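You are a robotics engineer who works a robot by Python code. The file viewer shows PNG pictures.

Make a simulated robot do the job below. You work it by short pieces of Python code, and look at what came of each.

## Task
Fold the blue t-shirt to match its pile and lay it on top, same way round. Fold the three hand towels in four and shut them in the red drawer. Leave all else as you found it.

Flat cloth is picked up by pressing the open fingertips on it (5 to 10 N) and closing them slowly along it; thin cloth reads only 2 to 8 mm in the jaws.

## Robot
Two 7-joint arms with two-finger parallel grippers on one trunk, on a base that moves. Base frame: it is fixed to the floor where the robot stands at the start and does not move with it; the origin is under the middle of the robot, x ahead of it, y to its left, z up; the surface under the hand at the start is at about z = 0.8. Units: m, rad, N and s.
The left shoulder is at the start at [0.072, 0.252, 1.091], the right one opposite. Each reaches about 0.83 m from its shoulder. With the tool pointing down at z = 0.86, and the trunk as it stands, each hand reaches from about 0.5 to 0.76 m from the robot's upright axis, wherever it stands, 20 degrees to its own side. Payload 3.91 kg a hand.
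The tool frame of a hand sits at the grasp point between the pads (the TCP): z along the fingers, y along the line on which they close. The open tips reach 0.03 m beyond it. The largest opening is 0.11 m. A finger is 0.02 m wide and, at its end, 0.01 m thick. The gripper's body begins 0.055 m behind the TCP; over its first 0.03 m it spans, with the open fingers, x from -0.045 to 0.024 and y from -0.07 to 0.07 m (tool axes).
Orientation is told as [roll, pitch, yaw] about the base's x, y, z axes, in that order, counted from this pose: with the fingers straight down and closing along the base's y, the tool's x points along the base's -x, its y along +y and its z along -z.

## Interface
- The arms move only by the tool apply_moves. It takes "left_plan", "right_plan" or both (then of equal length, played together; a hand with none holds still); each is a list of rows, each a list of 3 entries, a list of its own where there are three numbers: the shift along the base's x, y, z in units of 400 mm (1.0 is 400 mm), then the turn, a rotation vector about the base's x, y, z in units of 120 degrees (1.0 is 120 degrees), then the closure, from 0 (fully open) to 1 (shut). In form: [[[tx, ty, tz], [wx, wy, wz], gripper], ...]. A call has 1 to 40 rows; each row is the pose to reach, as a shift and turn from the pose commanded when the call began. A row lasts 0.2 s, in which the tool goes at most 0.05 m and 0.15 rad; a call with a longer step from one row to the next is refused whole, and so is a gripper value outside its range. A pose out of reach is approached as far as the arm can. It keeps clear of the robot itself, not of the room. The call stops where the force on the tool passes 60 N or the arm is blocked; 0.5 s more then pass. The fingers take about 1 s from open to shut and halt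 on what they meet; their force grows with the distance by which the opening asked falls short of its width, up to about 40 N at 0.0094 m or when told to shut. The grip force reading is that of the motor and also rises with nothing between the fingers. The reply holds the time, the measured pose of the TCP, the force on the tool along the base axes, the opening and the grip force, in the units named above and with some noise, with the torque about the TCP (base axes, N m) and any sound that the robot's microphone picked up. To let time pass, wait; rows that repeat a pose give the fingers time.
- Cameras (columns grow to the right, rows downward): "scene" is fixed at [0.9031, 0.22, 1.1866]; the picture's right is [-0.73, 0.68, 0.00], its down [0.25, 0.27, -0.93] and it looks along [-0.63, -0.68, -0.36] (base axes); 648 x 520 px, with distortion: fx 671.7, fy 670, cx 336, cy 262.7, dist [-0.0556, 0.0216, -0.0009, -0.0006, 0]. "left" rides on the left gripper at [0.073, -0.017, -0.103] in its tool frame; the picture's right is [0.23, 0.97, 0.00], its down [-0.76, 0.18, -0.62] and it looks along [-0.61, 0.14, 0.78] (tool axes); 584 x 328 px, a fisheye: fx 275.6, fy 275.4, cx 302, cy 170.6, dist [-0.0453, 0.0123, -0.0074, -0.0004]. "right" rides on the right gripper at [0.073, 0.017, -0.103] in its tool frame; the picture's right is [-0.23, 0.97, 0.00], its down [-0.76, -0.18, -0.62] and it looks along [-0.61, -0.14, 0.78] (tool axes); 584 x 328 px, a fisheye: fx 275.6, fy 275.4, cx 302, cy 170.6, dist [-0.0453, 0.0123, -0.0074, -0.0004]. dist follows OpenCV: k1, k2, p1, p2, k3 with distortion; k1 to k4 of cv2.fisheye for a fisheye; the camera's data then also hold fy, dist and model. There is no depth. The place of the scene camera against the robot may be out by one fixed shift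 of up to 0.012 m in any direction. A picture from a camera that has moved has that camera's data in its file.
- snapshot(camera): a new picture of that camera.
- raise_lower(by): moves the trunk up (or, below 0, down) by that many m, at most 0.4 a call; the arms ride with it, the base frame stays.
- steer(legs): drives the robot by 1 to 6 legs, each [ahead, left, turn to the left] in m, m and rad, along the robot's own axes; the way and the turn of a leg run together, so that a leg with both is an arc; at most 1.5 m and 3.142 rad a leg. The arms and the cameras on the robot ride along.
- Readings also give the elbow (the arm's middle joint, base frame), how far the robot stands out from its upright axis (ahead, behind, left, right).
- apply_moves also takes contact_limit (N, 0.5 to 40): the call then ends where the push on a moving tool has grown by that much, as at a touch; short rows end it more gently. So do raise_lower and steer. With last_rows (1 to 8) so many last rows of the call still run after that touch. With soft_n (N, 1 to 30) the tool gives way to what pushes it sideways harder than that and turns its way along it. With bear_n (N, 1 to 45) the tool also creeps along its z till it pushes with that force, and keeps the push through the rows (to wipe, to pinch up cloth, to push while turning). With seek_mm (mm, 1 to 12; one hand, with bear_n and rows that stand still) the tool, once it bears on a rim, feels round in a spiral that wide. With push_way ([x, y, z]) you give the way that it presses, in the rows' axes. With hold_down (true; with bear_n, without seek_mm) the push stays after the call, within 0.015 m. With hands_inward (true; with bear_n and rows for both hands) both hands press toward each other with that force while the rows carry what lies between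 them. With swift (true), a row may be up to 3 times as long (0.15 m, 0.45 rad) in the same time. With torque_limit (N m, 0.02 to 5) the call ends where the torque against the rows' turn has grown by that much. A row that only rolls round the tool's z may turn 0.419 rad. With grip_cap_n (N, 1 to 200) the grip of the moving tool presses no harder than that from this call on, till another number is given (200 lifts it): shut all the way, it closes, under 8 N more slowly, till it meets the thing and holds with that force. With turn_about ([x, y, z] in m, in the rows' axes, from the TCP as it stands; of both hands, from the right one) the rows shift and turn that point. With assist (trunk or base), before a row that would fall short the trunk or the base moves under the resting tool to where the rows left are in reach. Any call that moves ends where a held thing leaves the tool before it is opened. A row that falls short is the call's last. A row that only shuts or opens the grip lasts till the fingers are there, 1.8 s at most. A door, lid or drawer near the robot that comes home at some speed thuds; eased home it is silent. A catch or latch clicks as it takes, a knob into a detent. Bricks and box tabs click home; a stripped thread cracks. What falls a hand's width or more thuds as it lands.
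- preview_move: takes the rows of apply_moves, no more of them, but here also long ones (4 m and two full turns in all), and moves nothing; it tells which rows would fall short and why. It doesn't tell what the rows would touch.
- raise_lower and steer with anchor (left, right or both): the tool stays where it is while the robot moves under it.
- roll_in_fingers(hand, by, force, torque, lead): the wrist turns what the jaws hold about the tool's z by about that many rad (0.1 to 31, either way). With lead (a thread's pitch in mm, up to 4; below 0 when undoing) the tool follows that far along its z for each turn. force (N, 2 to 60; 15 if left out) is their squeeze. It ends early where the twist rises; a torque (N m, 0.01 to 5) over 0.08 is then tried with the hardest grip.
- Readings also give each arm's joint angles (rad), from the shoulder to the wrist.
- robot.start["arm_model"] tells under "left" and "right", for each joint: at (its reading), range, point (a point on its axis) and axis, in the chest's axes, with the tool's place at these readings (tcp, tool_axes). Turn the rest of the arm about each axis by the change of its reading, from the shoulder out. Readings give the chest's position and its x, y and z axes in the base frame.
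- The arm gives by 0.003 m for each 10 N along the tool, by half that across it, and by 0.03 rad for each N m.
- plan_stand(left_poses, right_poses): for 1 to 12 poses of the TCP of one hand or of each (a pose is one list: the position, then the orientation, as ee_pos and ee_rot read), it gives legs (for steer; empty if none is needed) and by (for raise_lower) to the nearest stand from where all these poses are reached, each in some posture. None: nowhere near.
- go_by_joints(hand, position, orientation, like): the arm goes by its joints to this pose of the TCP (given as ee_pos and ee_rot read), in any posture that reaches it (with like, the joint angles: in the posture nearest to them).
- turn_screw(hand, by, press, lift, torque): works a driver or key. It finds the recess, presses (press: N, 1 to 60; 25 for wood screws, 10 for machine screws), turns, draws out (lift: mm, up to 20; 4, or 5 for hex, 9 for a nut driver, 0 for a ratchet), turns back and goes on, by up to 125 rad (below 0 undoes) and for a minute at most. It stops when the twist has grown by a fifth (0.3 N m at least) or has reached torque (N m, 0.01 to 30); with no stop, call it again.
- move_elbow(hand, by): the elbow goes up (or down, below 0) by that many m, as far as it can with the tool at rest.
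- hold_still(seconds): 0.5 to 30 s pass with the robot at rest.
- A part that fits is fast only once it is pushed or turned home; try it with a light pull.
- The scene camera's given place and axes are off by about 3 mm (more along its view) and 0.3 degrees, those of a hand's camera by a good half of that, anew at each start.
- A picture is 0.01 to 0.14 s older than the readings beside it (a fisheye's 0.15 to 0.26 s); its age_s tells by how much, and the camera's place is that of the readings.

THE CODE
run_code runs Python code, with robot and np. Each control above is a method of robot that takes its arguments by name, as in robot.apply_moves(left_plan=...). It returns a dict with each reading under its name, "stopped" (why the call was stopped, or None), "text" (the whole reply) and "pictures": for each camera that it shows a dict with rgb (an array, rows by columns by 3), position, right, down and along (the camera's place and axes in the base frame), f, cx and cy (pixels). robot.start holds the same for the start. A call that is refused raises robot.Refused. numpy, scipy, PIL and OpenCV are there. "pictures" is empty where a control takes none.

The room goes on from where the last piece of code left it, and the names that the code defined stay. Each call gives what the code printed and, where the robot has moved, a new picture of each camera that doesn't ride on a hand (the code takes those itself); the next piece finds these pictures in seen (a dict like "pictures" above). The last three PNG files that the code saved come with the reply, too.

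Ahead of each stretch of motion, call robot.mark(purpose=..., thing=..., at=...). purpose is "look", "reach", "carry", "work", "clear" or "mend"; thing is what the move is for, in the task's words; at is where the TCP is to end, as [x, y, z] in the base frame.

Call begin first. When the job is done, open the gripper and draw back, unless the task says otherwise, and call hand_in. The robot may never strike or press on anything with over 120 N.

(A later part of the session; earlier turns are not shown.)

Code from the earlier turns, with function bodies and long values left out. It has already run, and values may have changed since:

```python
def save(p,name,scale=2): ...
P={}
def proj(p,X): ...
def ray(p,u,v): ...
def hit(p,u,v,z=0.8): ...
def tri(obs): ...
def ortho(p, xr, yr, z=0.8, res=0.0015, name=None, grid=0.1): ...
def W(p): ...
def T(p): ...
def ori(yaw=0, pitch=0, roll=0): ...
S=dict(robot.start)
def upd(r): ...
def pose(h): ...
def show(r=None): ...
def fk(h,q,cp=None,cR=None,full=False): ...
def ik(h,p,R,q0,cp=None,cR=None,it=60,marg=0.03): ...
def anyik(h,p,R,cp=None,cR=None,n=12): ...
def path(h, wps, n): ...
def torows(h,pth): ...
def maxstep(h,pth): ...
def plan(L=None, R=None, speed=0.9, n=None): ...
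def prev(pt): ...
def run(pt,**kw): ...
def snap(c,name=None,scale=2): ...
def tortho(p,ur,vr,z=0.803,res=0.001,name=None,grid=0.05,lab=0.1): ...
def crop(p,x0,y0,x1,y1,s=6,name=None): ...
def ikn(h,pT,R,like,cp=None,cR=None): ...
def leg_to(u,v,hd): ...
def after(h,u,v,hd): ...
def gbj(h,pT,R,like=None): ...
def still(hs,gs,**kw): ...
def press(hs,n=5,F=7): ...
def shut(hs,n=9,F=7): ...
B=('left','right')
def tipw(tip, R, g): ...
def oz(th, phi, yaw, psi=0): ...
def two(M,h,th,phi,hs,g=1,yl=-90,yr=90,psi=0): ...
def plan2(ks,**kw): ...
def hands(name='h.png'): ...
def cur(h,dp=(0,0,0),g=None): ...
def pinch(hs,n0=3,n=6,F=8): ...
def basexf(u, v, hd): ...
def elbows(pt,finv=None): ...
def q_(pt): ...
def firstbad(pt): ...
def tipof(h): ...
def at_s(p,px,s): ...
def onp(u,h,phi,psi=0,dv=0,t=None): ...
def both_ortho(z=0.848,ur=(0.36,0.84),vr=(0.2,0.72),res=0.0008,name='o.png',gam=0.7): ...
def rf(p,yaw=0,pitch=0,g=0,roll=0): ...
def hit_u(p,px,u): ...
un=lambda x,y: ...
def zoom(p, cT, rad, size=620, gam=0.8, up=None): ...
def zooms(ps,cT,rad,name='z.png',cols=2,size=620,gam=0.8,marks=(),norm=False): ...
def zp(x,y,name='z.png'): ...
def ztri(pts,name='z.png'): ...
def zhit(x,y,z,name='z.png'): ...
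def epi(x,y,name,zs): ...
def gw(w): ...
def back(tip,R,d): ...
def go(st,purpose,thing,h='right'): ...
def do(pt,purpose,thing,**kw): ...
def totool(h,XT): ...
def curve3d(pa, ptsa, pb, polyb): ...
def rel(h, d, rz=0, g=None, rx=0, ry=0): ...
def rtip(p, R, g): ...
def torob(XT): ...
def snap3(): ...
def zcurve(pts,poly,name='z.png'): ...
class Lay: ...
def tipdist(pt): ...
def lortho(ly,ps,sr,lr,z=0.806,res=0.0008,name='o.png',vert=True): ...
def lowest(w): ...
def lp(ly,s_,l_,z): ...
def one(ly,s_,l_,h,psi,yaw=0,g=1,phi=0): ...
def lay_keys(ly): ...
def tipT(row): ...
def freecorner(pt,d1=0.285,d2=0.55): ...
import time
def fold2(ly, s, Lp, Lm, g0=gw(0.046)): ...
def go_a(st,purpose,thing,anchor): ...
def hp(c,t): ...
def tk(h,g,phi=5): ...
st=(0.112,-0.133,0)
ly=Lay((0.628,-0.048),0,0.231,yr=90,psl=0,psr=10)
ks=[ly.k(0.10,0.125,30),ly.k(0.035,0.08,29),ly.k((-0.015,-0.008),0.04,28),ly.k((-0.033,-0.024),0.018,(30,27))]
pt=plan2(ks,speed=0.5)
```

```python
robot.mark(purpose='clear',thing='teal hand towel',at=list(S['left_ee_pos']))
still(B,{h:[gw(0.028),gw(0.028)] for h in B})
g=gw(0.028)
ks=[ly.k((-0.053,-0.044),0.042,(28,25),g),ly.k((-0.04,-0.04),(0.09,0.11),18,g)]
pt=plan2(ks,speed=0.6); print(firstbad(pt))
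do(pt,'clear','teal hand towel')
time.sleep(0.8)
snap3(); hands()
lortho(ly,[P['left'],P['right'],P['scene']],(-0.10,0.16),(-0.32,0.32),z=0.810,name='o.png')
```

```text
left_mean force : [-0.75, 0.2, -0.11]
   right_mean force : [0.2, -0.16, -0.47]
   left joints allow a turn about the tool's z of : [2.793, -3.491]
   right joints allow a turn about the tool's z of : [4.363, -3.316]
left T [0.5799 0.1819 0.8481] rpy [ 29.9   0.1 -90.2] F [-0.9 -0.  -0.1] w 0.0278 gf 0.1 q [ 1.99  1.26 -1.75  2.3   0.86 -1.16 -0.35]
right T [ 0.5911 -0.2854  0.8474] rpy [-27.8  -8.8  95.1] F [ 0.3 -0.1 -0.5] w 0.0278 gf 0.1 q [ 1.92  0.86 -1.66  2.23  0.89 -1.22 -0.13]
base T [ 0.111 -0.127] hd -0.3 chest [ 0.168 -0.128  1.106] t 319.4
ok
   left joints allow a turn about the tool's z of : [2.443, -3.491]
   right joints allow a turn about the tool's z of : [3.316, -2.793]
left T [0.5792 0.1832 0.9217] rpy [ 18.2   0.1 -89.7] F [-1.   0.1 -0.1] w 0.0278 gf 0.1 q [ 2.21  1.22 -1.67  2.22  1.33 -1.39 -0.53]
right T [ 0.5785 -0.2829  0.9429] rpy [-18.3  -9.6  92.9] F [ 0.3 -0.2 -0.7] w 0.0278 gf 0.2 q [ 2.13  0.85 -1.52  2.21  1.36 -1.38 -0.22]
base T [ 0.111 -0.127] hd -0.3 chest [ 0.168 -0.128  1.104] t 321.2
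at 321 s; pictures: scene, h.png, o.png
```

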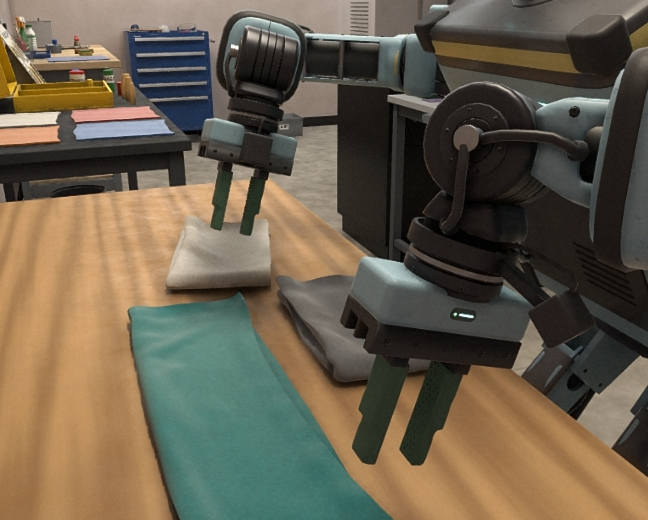

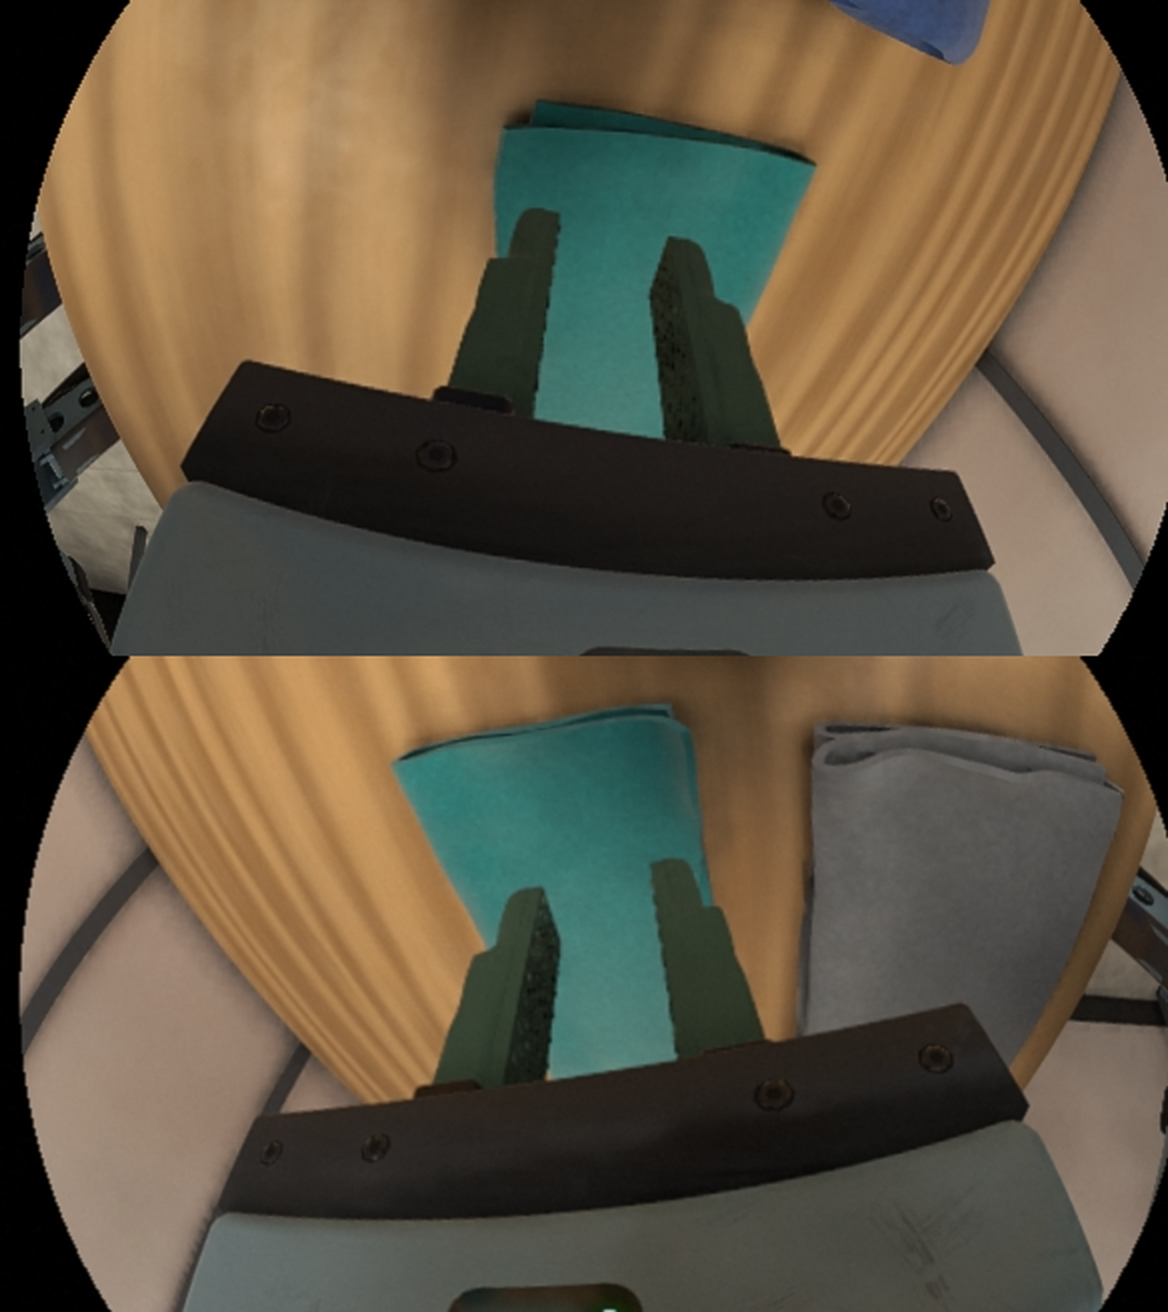

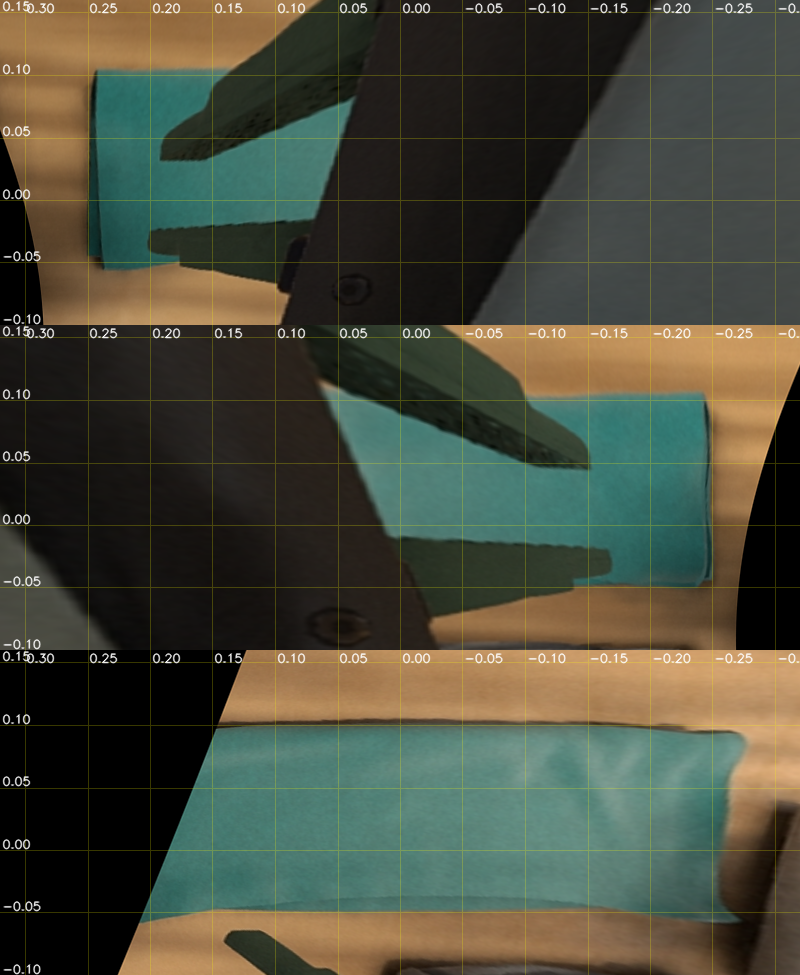

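```python
pre,arc=fold2(ly,0.027,0.248,-0.249)
arc[4]=one(ly,0.027,-0.18,0.075,32); arc[5]=one(ly,0.027,-0.214,0.032,35)
print([lowest(k) for k in pre+arc])
def hk(u,phi=62,g=gw(0.04),z=0.70,v=-0.654,th=0,yaw=90): return tipw([u,v,z],oz(th,phi,yaw,0),g)
for st in [(0.09,-0.14,-25),(0.08,-0.13,-30),(0.06,-0.15,-30),(0.10,-0.16,-22)]:
    f,finv=basexf(*st)
    Ls=[f(cur('left'))]+[f(k) for k in pre+arc]
    pt=plan(L=Ls,R=[rtip([0.42,-0.40,0.98],oz(0,25,90,0),gw(0.04))]*len(Ls),speed=1.0)
    print(st,'fold',len(pt['left']),firstbad(pt))
    for yaw in (90,-90):
        Rs=[f(hk(0.2,z=0.86,phi=50,yaw=yaw)),f(hk(0.25,z=0.73,yaw=yaw)),f(hk(0.325,yaw=yaw)),f(hk(0.0,yaw=yaw))]
        pt=plan(R=Rs,speed=1.0)
        try: print('    pull',yaw,len(pt['right']),firstbad(pt))
        except Exception as e: print('    ',yaw,str(e)[:100])
```

```text
[0.92, 0.884, 0.938, 1.034, 1.047, 0.986, 0.913, 0.864]
(0.09, -0.14, -25) fold 41 ok
    pull 90 44 ['right rows 4-23/40 joint 4 at its end (1 is at the sh tcp [ 0.5  -0.39  0.94] wrist [ 0.42 -0.43  1.11] short 0.019']
    pull -90 72 ['right rows 6-39/40 joint 4 at its end (1 is at the sh tcp [ 0.48 -0.4   0.94] wrist [ 0.42 -0.46  1.11] short 0.009']
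(0.08, -0.13, -30) fold 42 ok
    pull 90 42 ['right rows 5-15/40 joint 4 at its end (1 is at the sh tcp [ 0.51 -0.42  0.93] wrist [ 0.42 -0.46  1.1 ] short 0.018']
    pull -90 71 ok
(0.06, -0.15, -30) fold 42 ok
    pull 90 40 ['right rows 5-17/40 joint 4 at its end (1 is at the sh tcp [ 0.5  -0.42  0.93] wrist [ 0.41 -0.46  1.09] short 0.026']
    pull -90 71 ['right rows 28-40/40 joint 3 at its end (1 is at the sh tcp [ 0.49 -0.49  0.78] wrist [ 0.35 -0.57  0.88] short 0.013']
(0.1, -0.16, -22) fold 41 ok
    pull 90 45 ['right rows 4-40/40 joint 4 at its end (1 is at the sh tcp [ 0.49 -0.39  0.94] wrist [ 0.41 -0.42  1.11] short 0.032']
    pull -90 73 ['right rows 5-40/40 joint 4 at its end (1 is at the sh tcp [ 0.49 -0.38  0.94] wrist [ 0.43 -0.43  1.11] short 0.013']
at 321 s; pictures: scene
```

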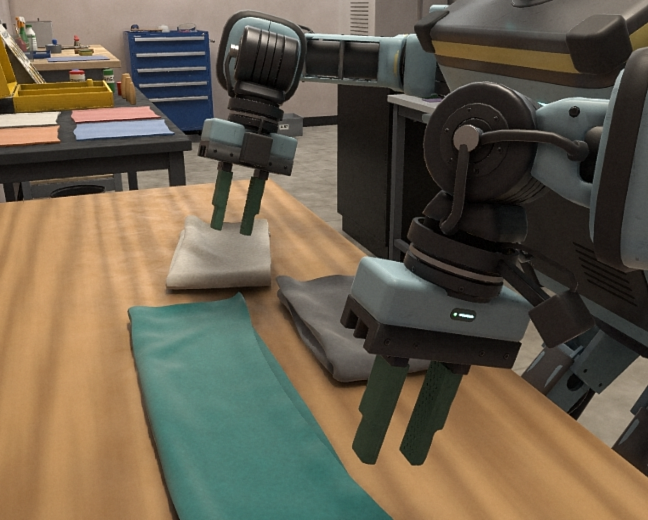

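```python
st=(0.09,-0.14,-25)
f,finv=basexf(*st)
Ls=[f(cur('left'))]+[f(k) for k in pre+arc]
pt=plan(L=Ls,speed=1.0); fb=firstbad(pt); print(len(pt['left']),fb)
if fb=='ok':
    go_a(st,'reach','teal hand towel: stand for the second fold','left')
    pt=plan(L=[pre[0]],speed=0.9)
    print(firstbad(pt))
    do(pt,'reach','teal hand towel: middle of its left end')
    time.sleep(0.4)
    snap3(); hands()
    lortho(ly,[P['left']],(-0.10,0.16),(0.1,0.42),z=0.808,res=0.0005,name='o.png')
```

```text
41 ok
left T [0.5822 0.1791 0.9215] rpy [ 18.2   0.1 -90.5] F [-0.7  0.4 -0.1] w 0.0278 gf 0.1 q [ 2.24  2.01 -1.63  2.41  1.34 -1.44 -0.73]
right T [ 0.4469 -0.4803  0.9429] rpy [-18.3  -9.6  67.7] F [ 0.2 -0.2 -0.9] w 0.0278 gf 0.0 q [ 2.13  0.85 -1.52  2.21  1.37 -1.38 -0.22]
base T [ 0.094 -0.139] hd -25.5 chest [ 0.142 -0.164  1.103] t 325.5
ok
   left joints allow a turn about the tool's z of : [3.491, -2.443]
left T [0.6547 0.1927 0.8786] rpy [-9.9  0.3 -0.2] F [-0.8  0.6 -0.2] w 0.0462 gf 0.1 q [ 2.19  1.74 -1.72  1.88  1.68 -1.42  0.56]
right T [ 0.4467 -0.4801  0.9431] rpy [-18.3  -9.6  67.7] F [ 0.2 -0.2 -0.7] w 0.0278 gf 0.1 q [ 2.13  0.85 -1.51  2.21  1.37 -1.39 -0.22]
base T [ 0.094 -0.139] hd -25.5 chest [ 0.142 -0.164  1.101] t 328.7
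at 329 s; pictures: scene, h.png, o.png
```

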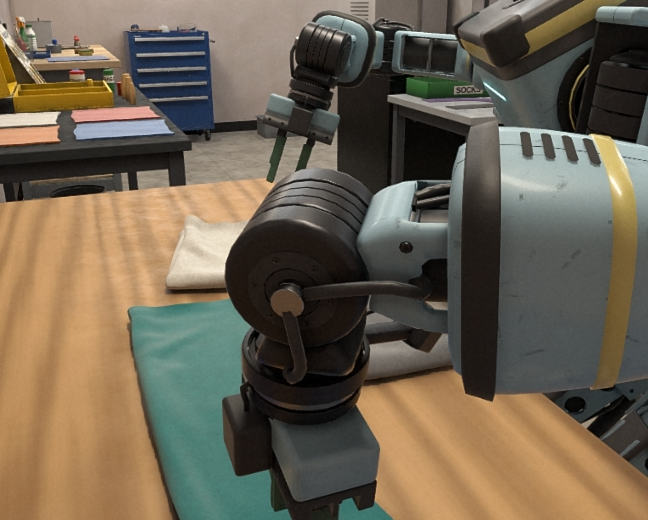

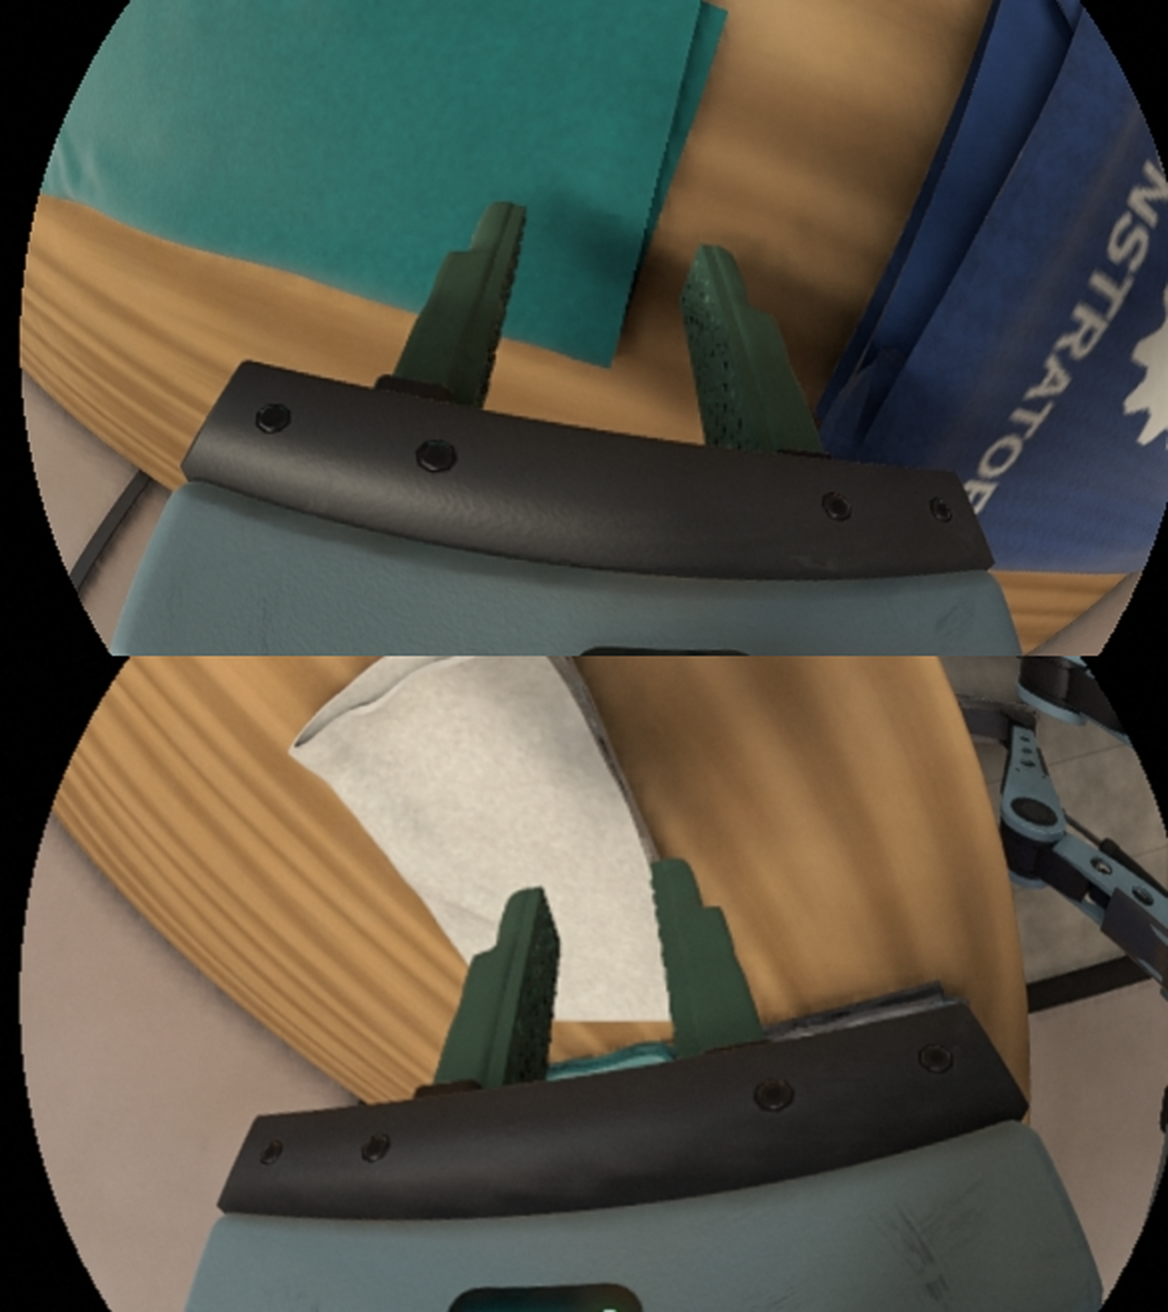

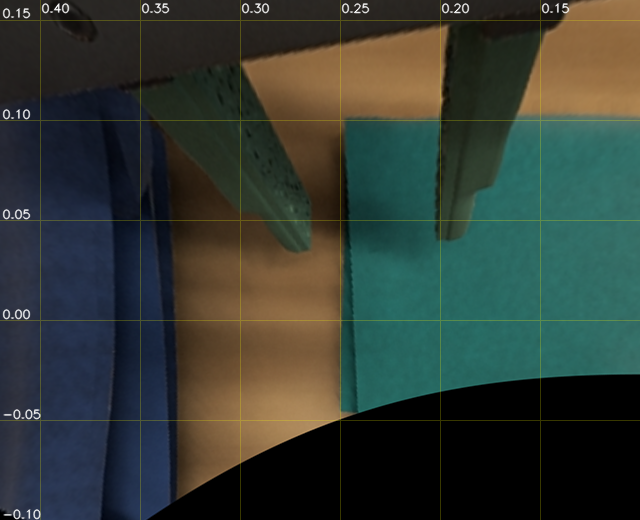

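```python
pt=plan(L=[pre[1]],speed=0.5)
do(pt,'reach','teal hand towel: middle of its left end')
robot.mark(purpose='reach',thing='teal hand towel: pinch both layers',at=list(S['left_ee_pos']))
pinch(('left',),n0=3,n=5,F=7)
print(S['left_grip_width'], ly.loc(tipof('left')), tipof('left'))
snap3(); hands()
```

```text
left joints allow a turn about the tool's z of : [3.491, -2.443]
left T [0.6544 0.1908 0.8421] rpy [-10.   -0.1   0.3] F [-0.9  0.6 -0.1] w 0.0462 gf 0.1 q [ 2.13  1.73 -1.78  1.88  1.66 -1.3   0.56]
right T [ 0.4466 -0.4801  0.9431] rpy [-18.3  -9.6  67.7] F [ 0.1 -0.1 -0.8] w 0.0278 gf 0.0 q [ 2.13  0.85 -1.51  2.21  1.37 -1.39 -0.22]
base T [ 0.094 -0.139] hd -25.5 chest [ 0.142 -0.164  1.101] t 329.7
   left_mean force : [-0.95, 1.34, 5.83]
   right_mean force : [0.16, -0.13, -0.77]
   left joints allow a turn about the tool's z of : [3.491, -2.443]
left T [0.655  0.1878 0.8349] rpy [-10.3  -0.4   0.2] F [ 0.1 -0.7  6.7] w 0.0067 gf 22.5 q [ 2.11  1.73 -1.79  1.87  1.66 -1.26  0.56]
right T [ 0.4464 -0.4802  0.9429] rpy [-18.3  -9.7  67.7] F [ 0.3 -0.2 -0.7] w 0.0278 gf 0.0 q [ 2.13  0.85 -1.51  2.21  1.37 -1.39 -0.22]
base T [ 0.094 -0.139] hd -25.5 chest [ 0.142 -0.165  1.101] t 337.2
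0.0067 [0.0272 0.2304] [0.65522044 0.18244866 0.80538541]
at 337 s; pictures: scene, h.png
```

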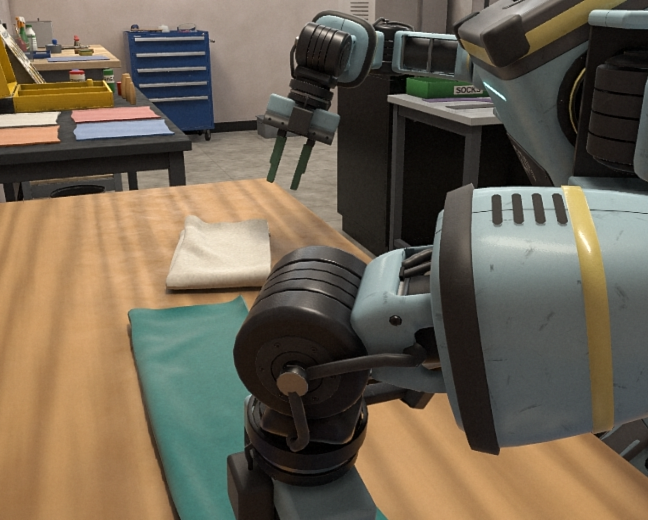

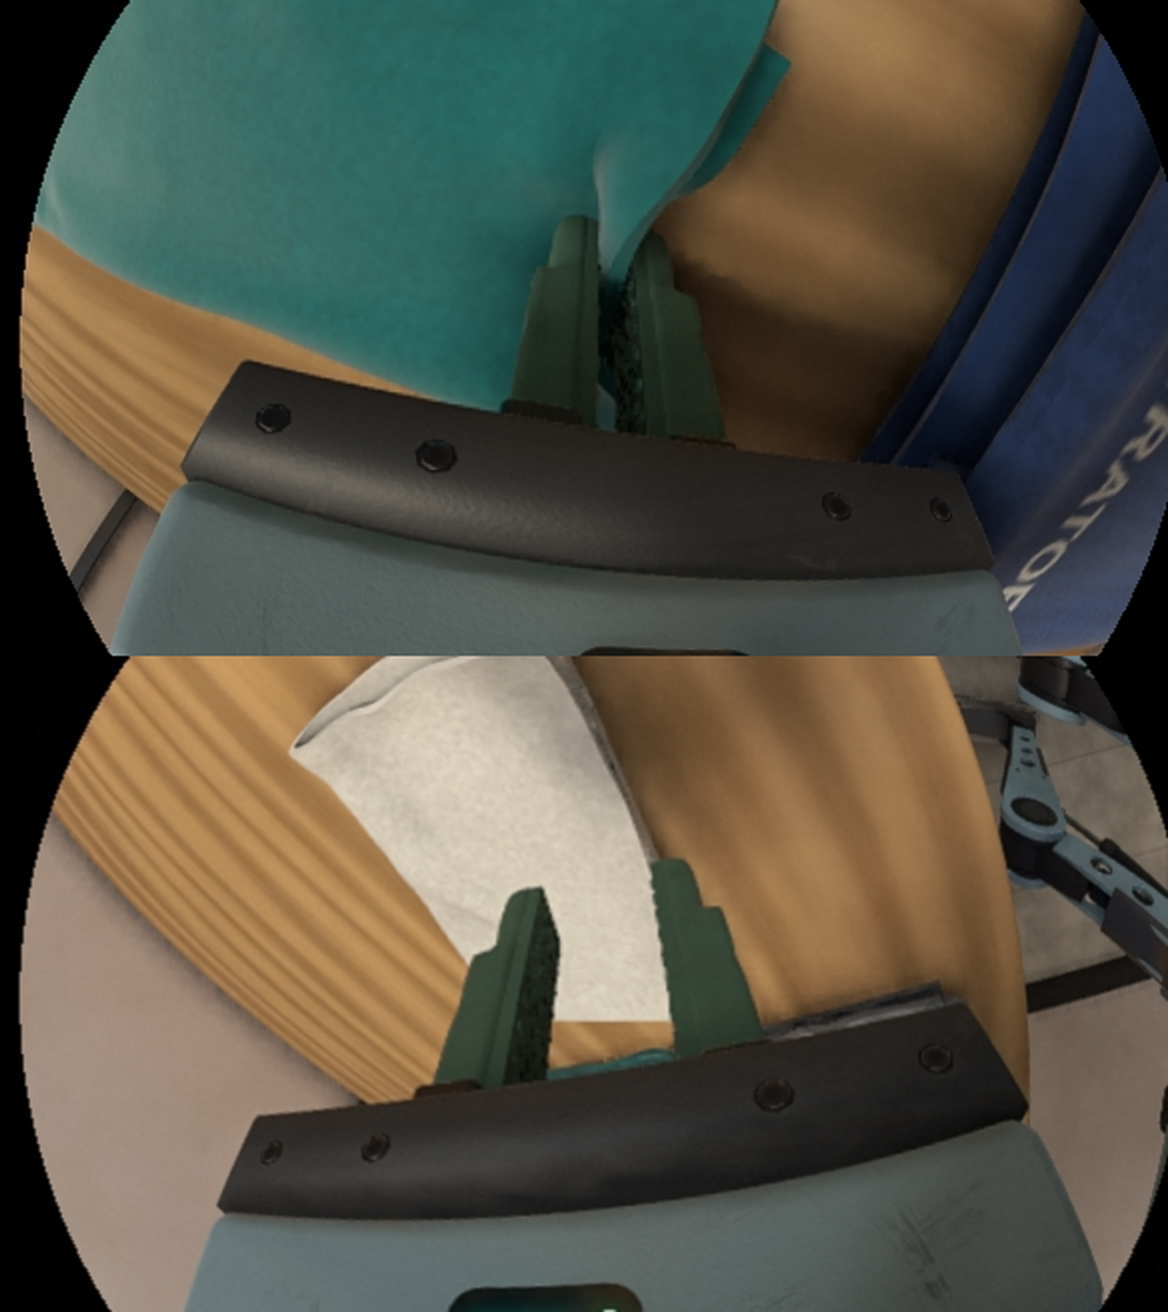

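```python
pt=plan(L=[arc[0],one(ly,0.027,0.165,0.10,-4)],speed=0.55)
print(firstbad(pt))
do(pt,'work','teal hand towel: second fold')
snap3(); hands()
```

```text
ok
   left joints allow a turn about the tool's z of : [3.84, -2.094]
left T [0.655  0.1199 0.931 ] rpy [-3.7  0.2  0.1] F [-0.9  0.6 -0.5] w 0.0064 gf 20.4 q [ 2.18  1.58 -1.56  2.    1.65 -1.61  0.87]
right T [ 0.4468 -0.4799  0.943 ] rpy [-18.3  -9.6  67.7] F [ 0.2 -0.3 -0.8] w 0.0278 gf 0.3 q [ 2.13  0.85 -1.51  2.21  1.37 -1.39 -0.22]
base T [ 0.094 -0.139] hd -25.5 chest [ 0.142 -0.164  1.101] t 338.7
at 339 s; pictures: scene, h.png
```

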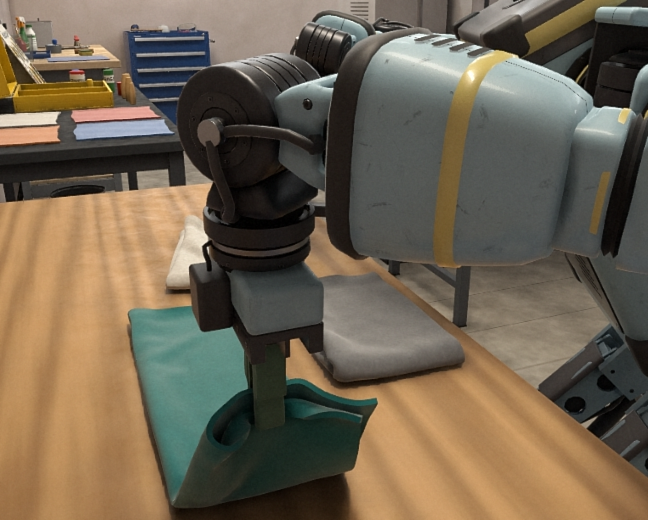

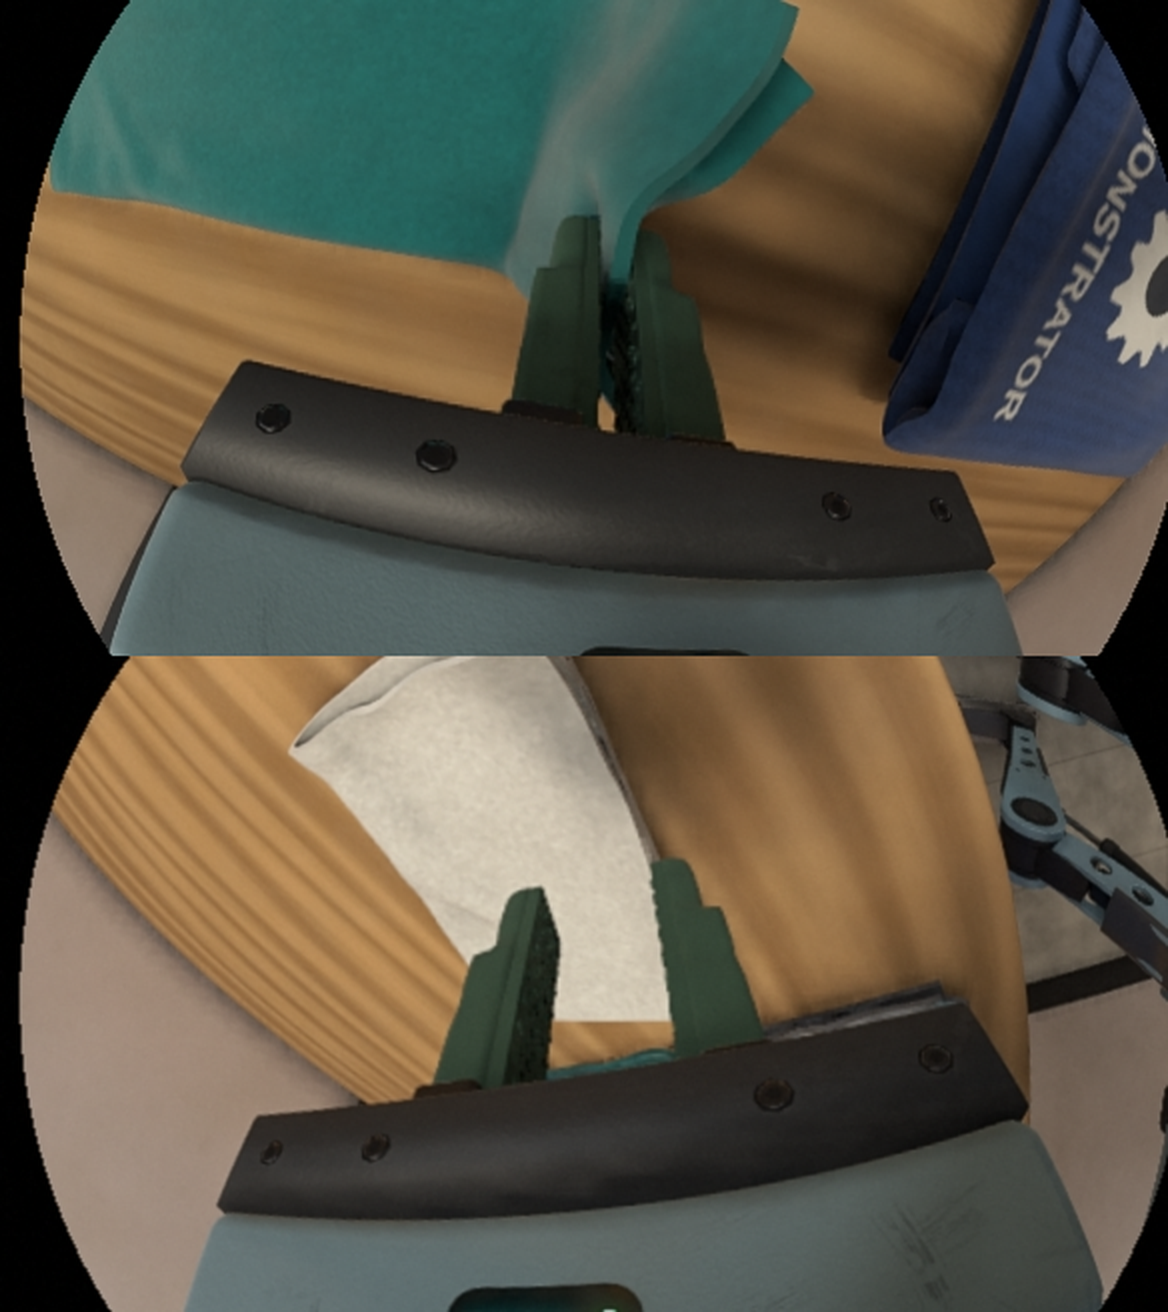

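```python
pt=plan(L=arc[1:5],speed=0.6)
print(firstbad(pt))
do(pt,'work','teal hand towel: second fold')
time.sleep(0.4)
snap3(); hands()
lortho(ly,[P['left'],P['scene']],(-0.10,0.16),(-0.32,0.1),z=0.810,res=0.0005,name='o.png')
```

```text
ok
   left joints allow a turn about the tool's z of : [4.363, -1.745]
left T [ 0.6549 -0.244   0.9038] rpy [32.   0.1 -0.3] F [-0.6  0.7  0. ] w 0.0062 gf 19.9 q [ 2.3   0.17 -2.02  1.22  1.82 -1.82  1.39]
right T [ 0.4467 -0.4797  0.9429] rpy [-18.3  -9.6  67.7] F [ 0.2  0.1 -0.5] w 0.0278 gf 0.0 q [ 2.13  0.85 -1.52  2.21  1.37 -1.38 -0.22]
base T [ 0.094 -0.139] hd -25.5 chest [ 0.142 -0.164  1.103] t 342.4
at 343 s; pictures: scene, h.png, o.png
```

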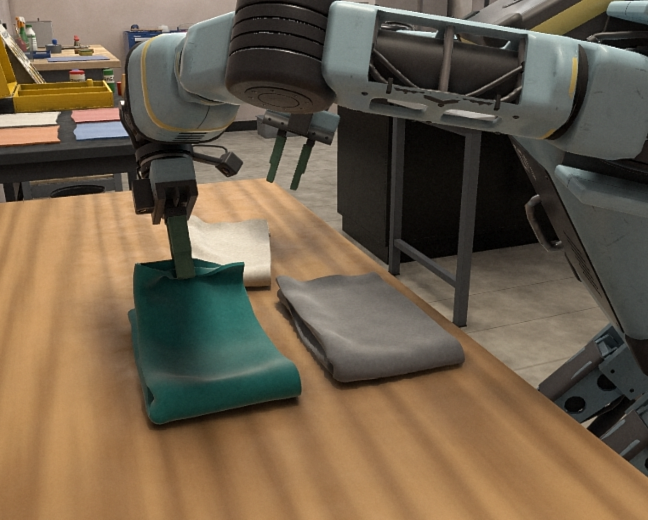

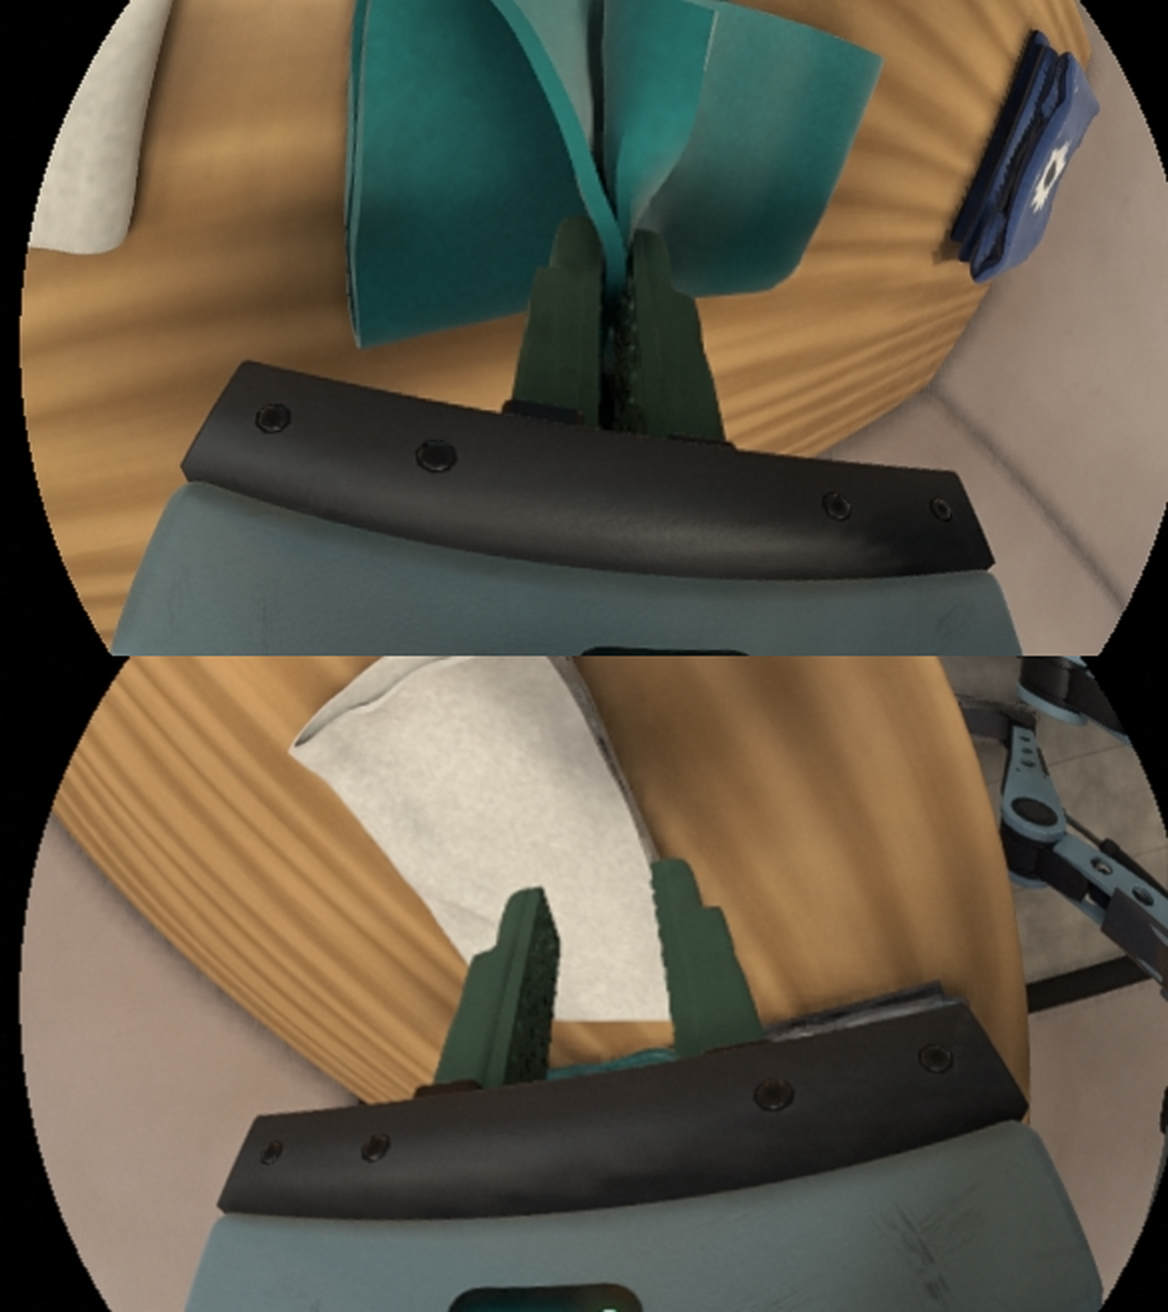

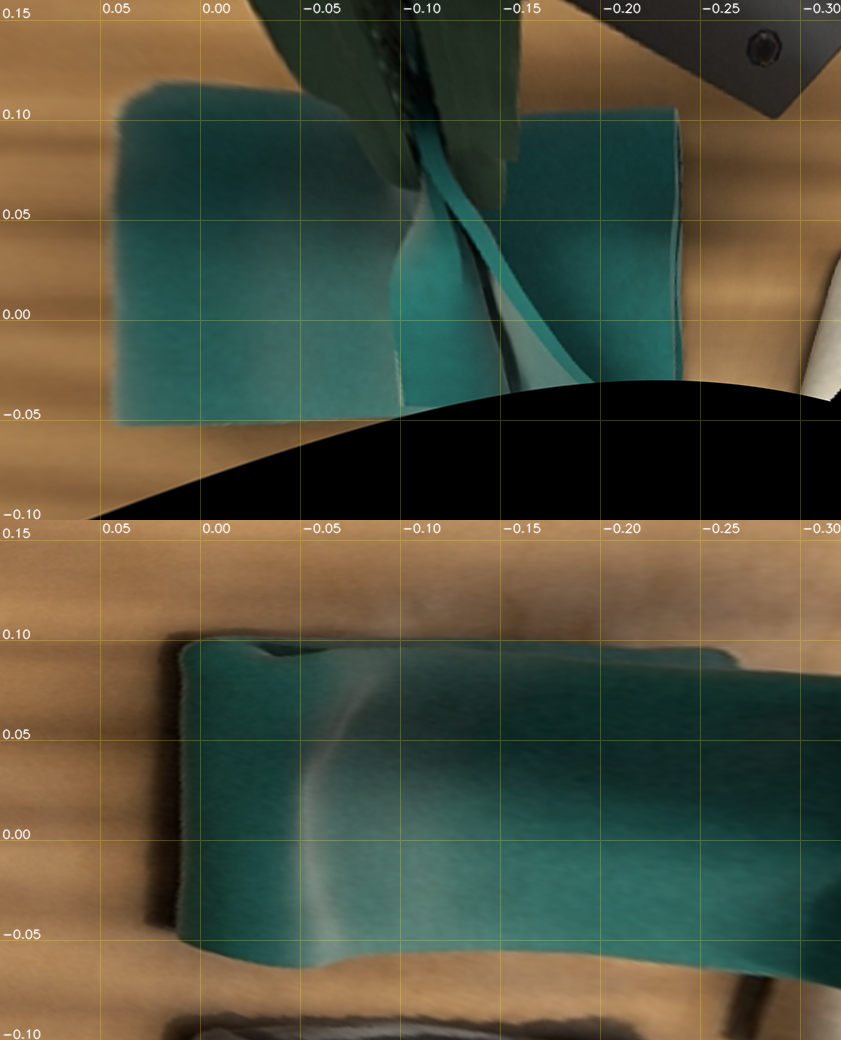

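```python
print(S['clock'],S['left_grip_width'],ly.loc(tipof('left')),tipof('left'))
assert abs(ly.loc(tipof('left'))[1]+0.18)<0.006 and S['left_grip_width']<0.01
pt=plan(L=[one(ly,0.027,-0.214,0.03,36)],speed=0.45)
do(pt,'work','teal hand towel: second fold')
robot.mark(purpose='clear',thing='teal hand towel',at=list(S['left_ee_pos']))
still(('left',),{'left':[gw(0.03),gw(0.03)]})
g=gw(0.03)
pt=plan(L=[one(ly,0.027,-0.245,0.052,33,0,g),one(ly,0.027,-0.25,0.115,18,0,g)],speed=0.6)
print(firstbad(pt))
do(pt,'clear','teal hand towel')
time.sleep(0.8)
snap3(); hands()
lortho(ly,[P['left'],P['scene']],(-0.10,0.16),(-0.32,0.1),z=0.816,res=0.0005,name='o.png')
```

```text
342.4 0.0062 [ 0.027  -0.1801] [ 0.65497289 -0.22812792  0.87835058]
   left joints allow a turn about the tool's z of : [4.189, -1.745]
left T [ 0.6551 -0.2794  0.8586] rpy [35.9  0.1  0.3] F [-0.5  0.9  0.1] w 0.0062 gf 20.1 q [ 2.17 -0.01 -2.05  0.93  1.78 -1.85  1.32]
right T [ 0.4466 -0.4795  0.9429] rpy [-18.3  -9.6  67.7] F [ 0.1  0.  -0.7] w 0.0278 gf 0.1 q [ 2.13  0.85 -1.52  2.21  1.37 -1.38 -0.22]
base T [ 0.094 -0.139] hd -25.5 chest [ 0.142 -0.164  1.103] t 343.9
   left_mean force : [-0.35, 0.9, 0.07]
   right_mean force : [0.1, -0.16, -0.76]
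   left joints allow a turn about the tool's z of : [4.189, -1.745]
left T [ 0.6551 -0.2795  0.8585] rpy [35.9  0.1  0.3] F [-0.6  0.6  0. ] w 0.0304 gf 0.0 q [ 2.17 -0.01 -2.05  0.93  1.77 -1.85  1.32]
right T [ 0.4466 -0.48    0.9427] rpy [-18.3  -9.6  67.7] F [ 0.2 -0.2 -0.8] w 0.0278 gf 0.2 q [ 2.13  0.85 -1.52  2.21  1.37 -1.38 -0.22]
base T [ 0.094 -0.139] hd -25.5 chest [ 0.142 -0.164  1.103] t 344.6
ok
   left joints allow a turn about the tool's z of : [4.363, -1.745]
left T [ 0.6548 -0.3071  0.9484] rpy [18.  -0.1 -0. ] F [-0.6  0.3 -0.1] w 0.0304 gf 0.0 q [ 2.34  0.12 -1.89  1.11  1.85 -1.74  1.37]
right T [ 0.4465 -0.4799  0.9427] rpy [-18.3  -9.6  67.7] F [-0.1 -0.1 -0.8] w 0.0278 gf 0.1 q [ 2.13  0.85 -1.51  2.21  1.37 -1.38 -0.22]
base T [ 0.094 -0.139] hd -25.5 chest [ 0.142 -0.164  1.103] t 346.1
at 346 s; pictures: scene, h.png, o.png
```

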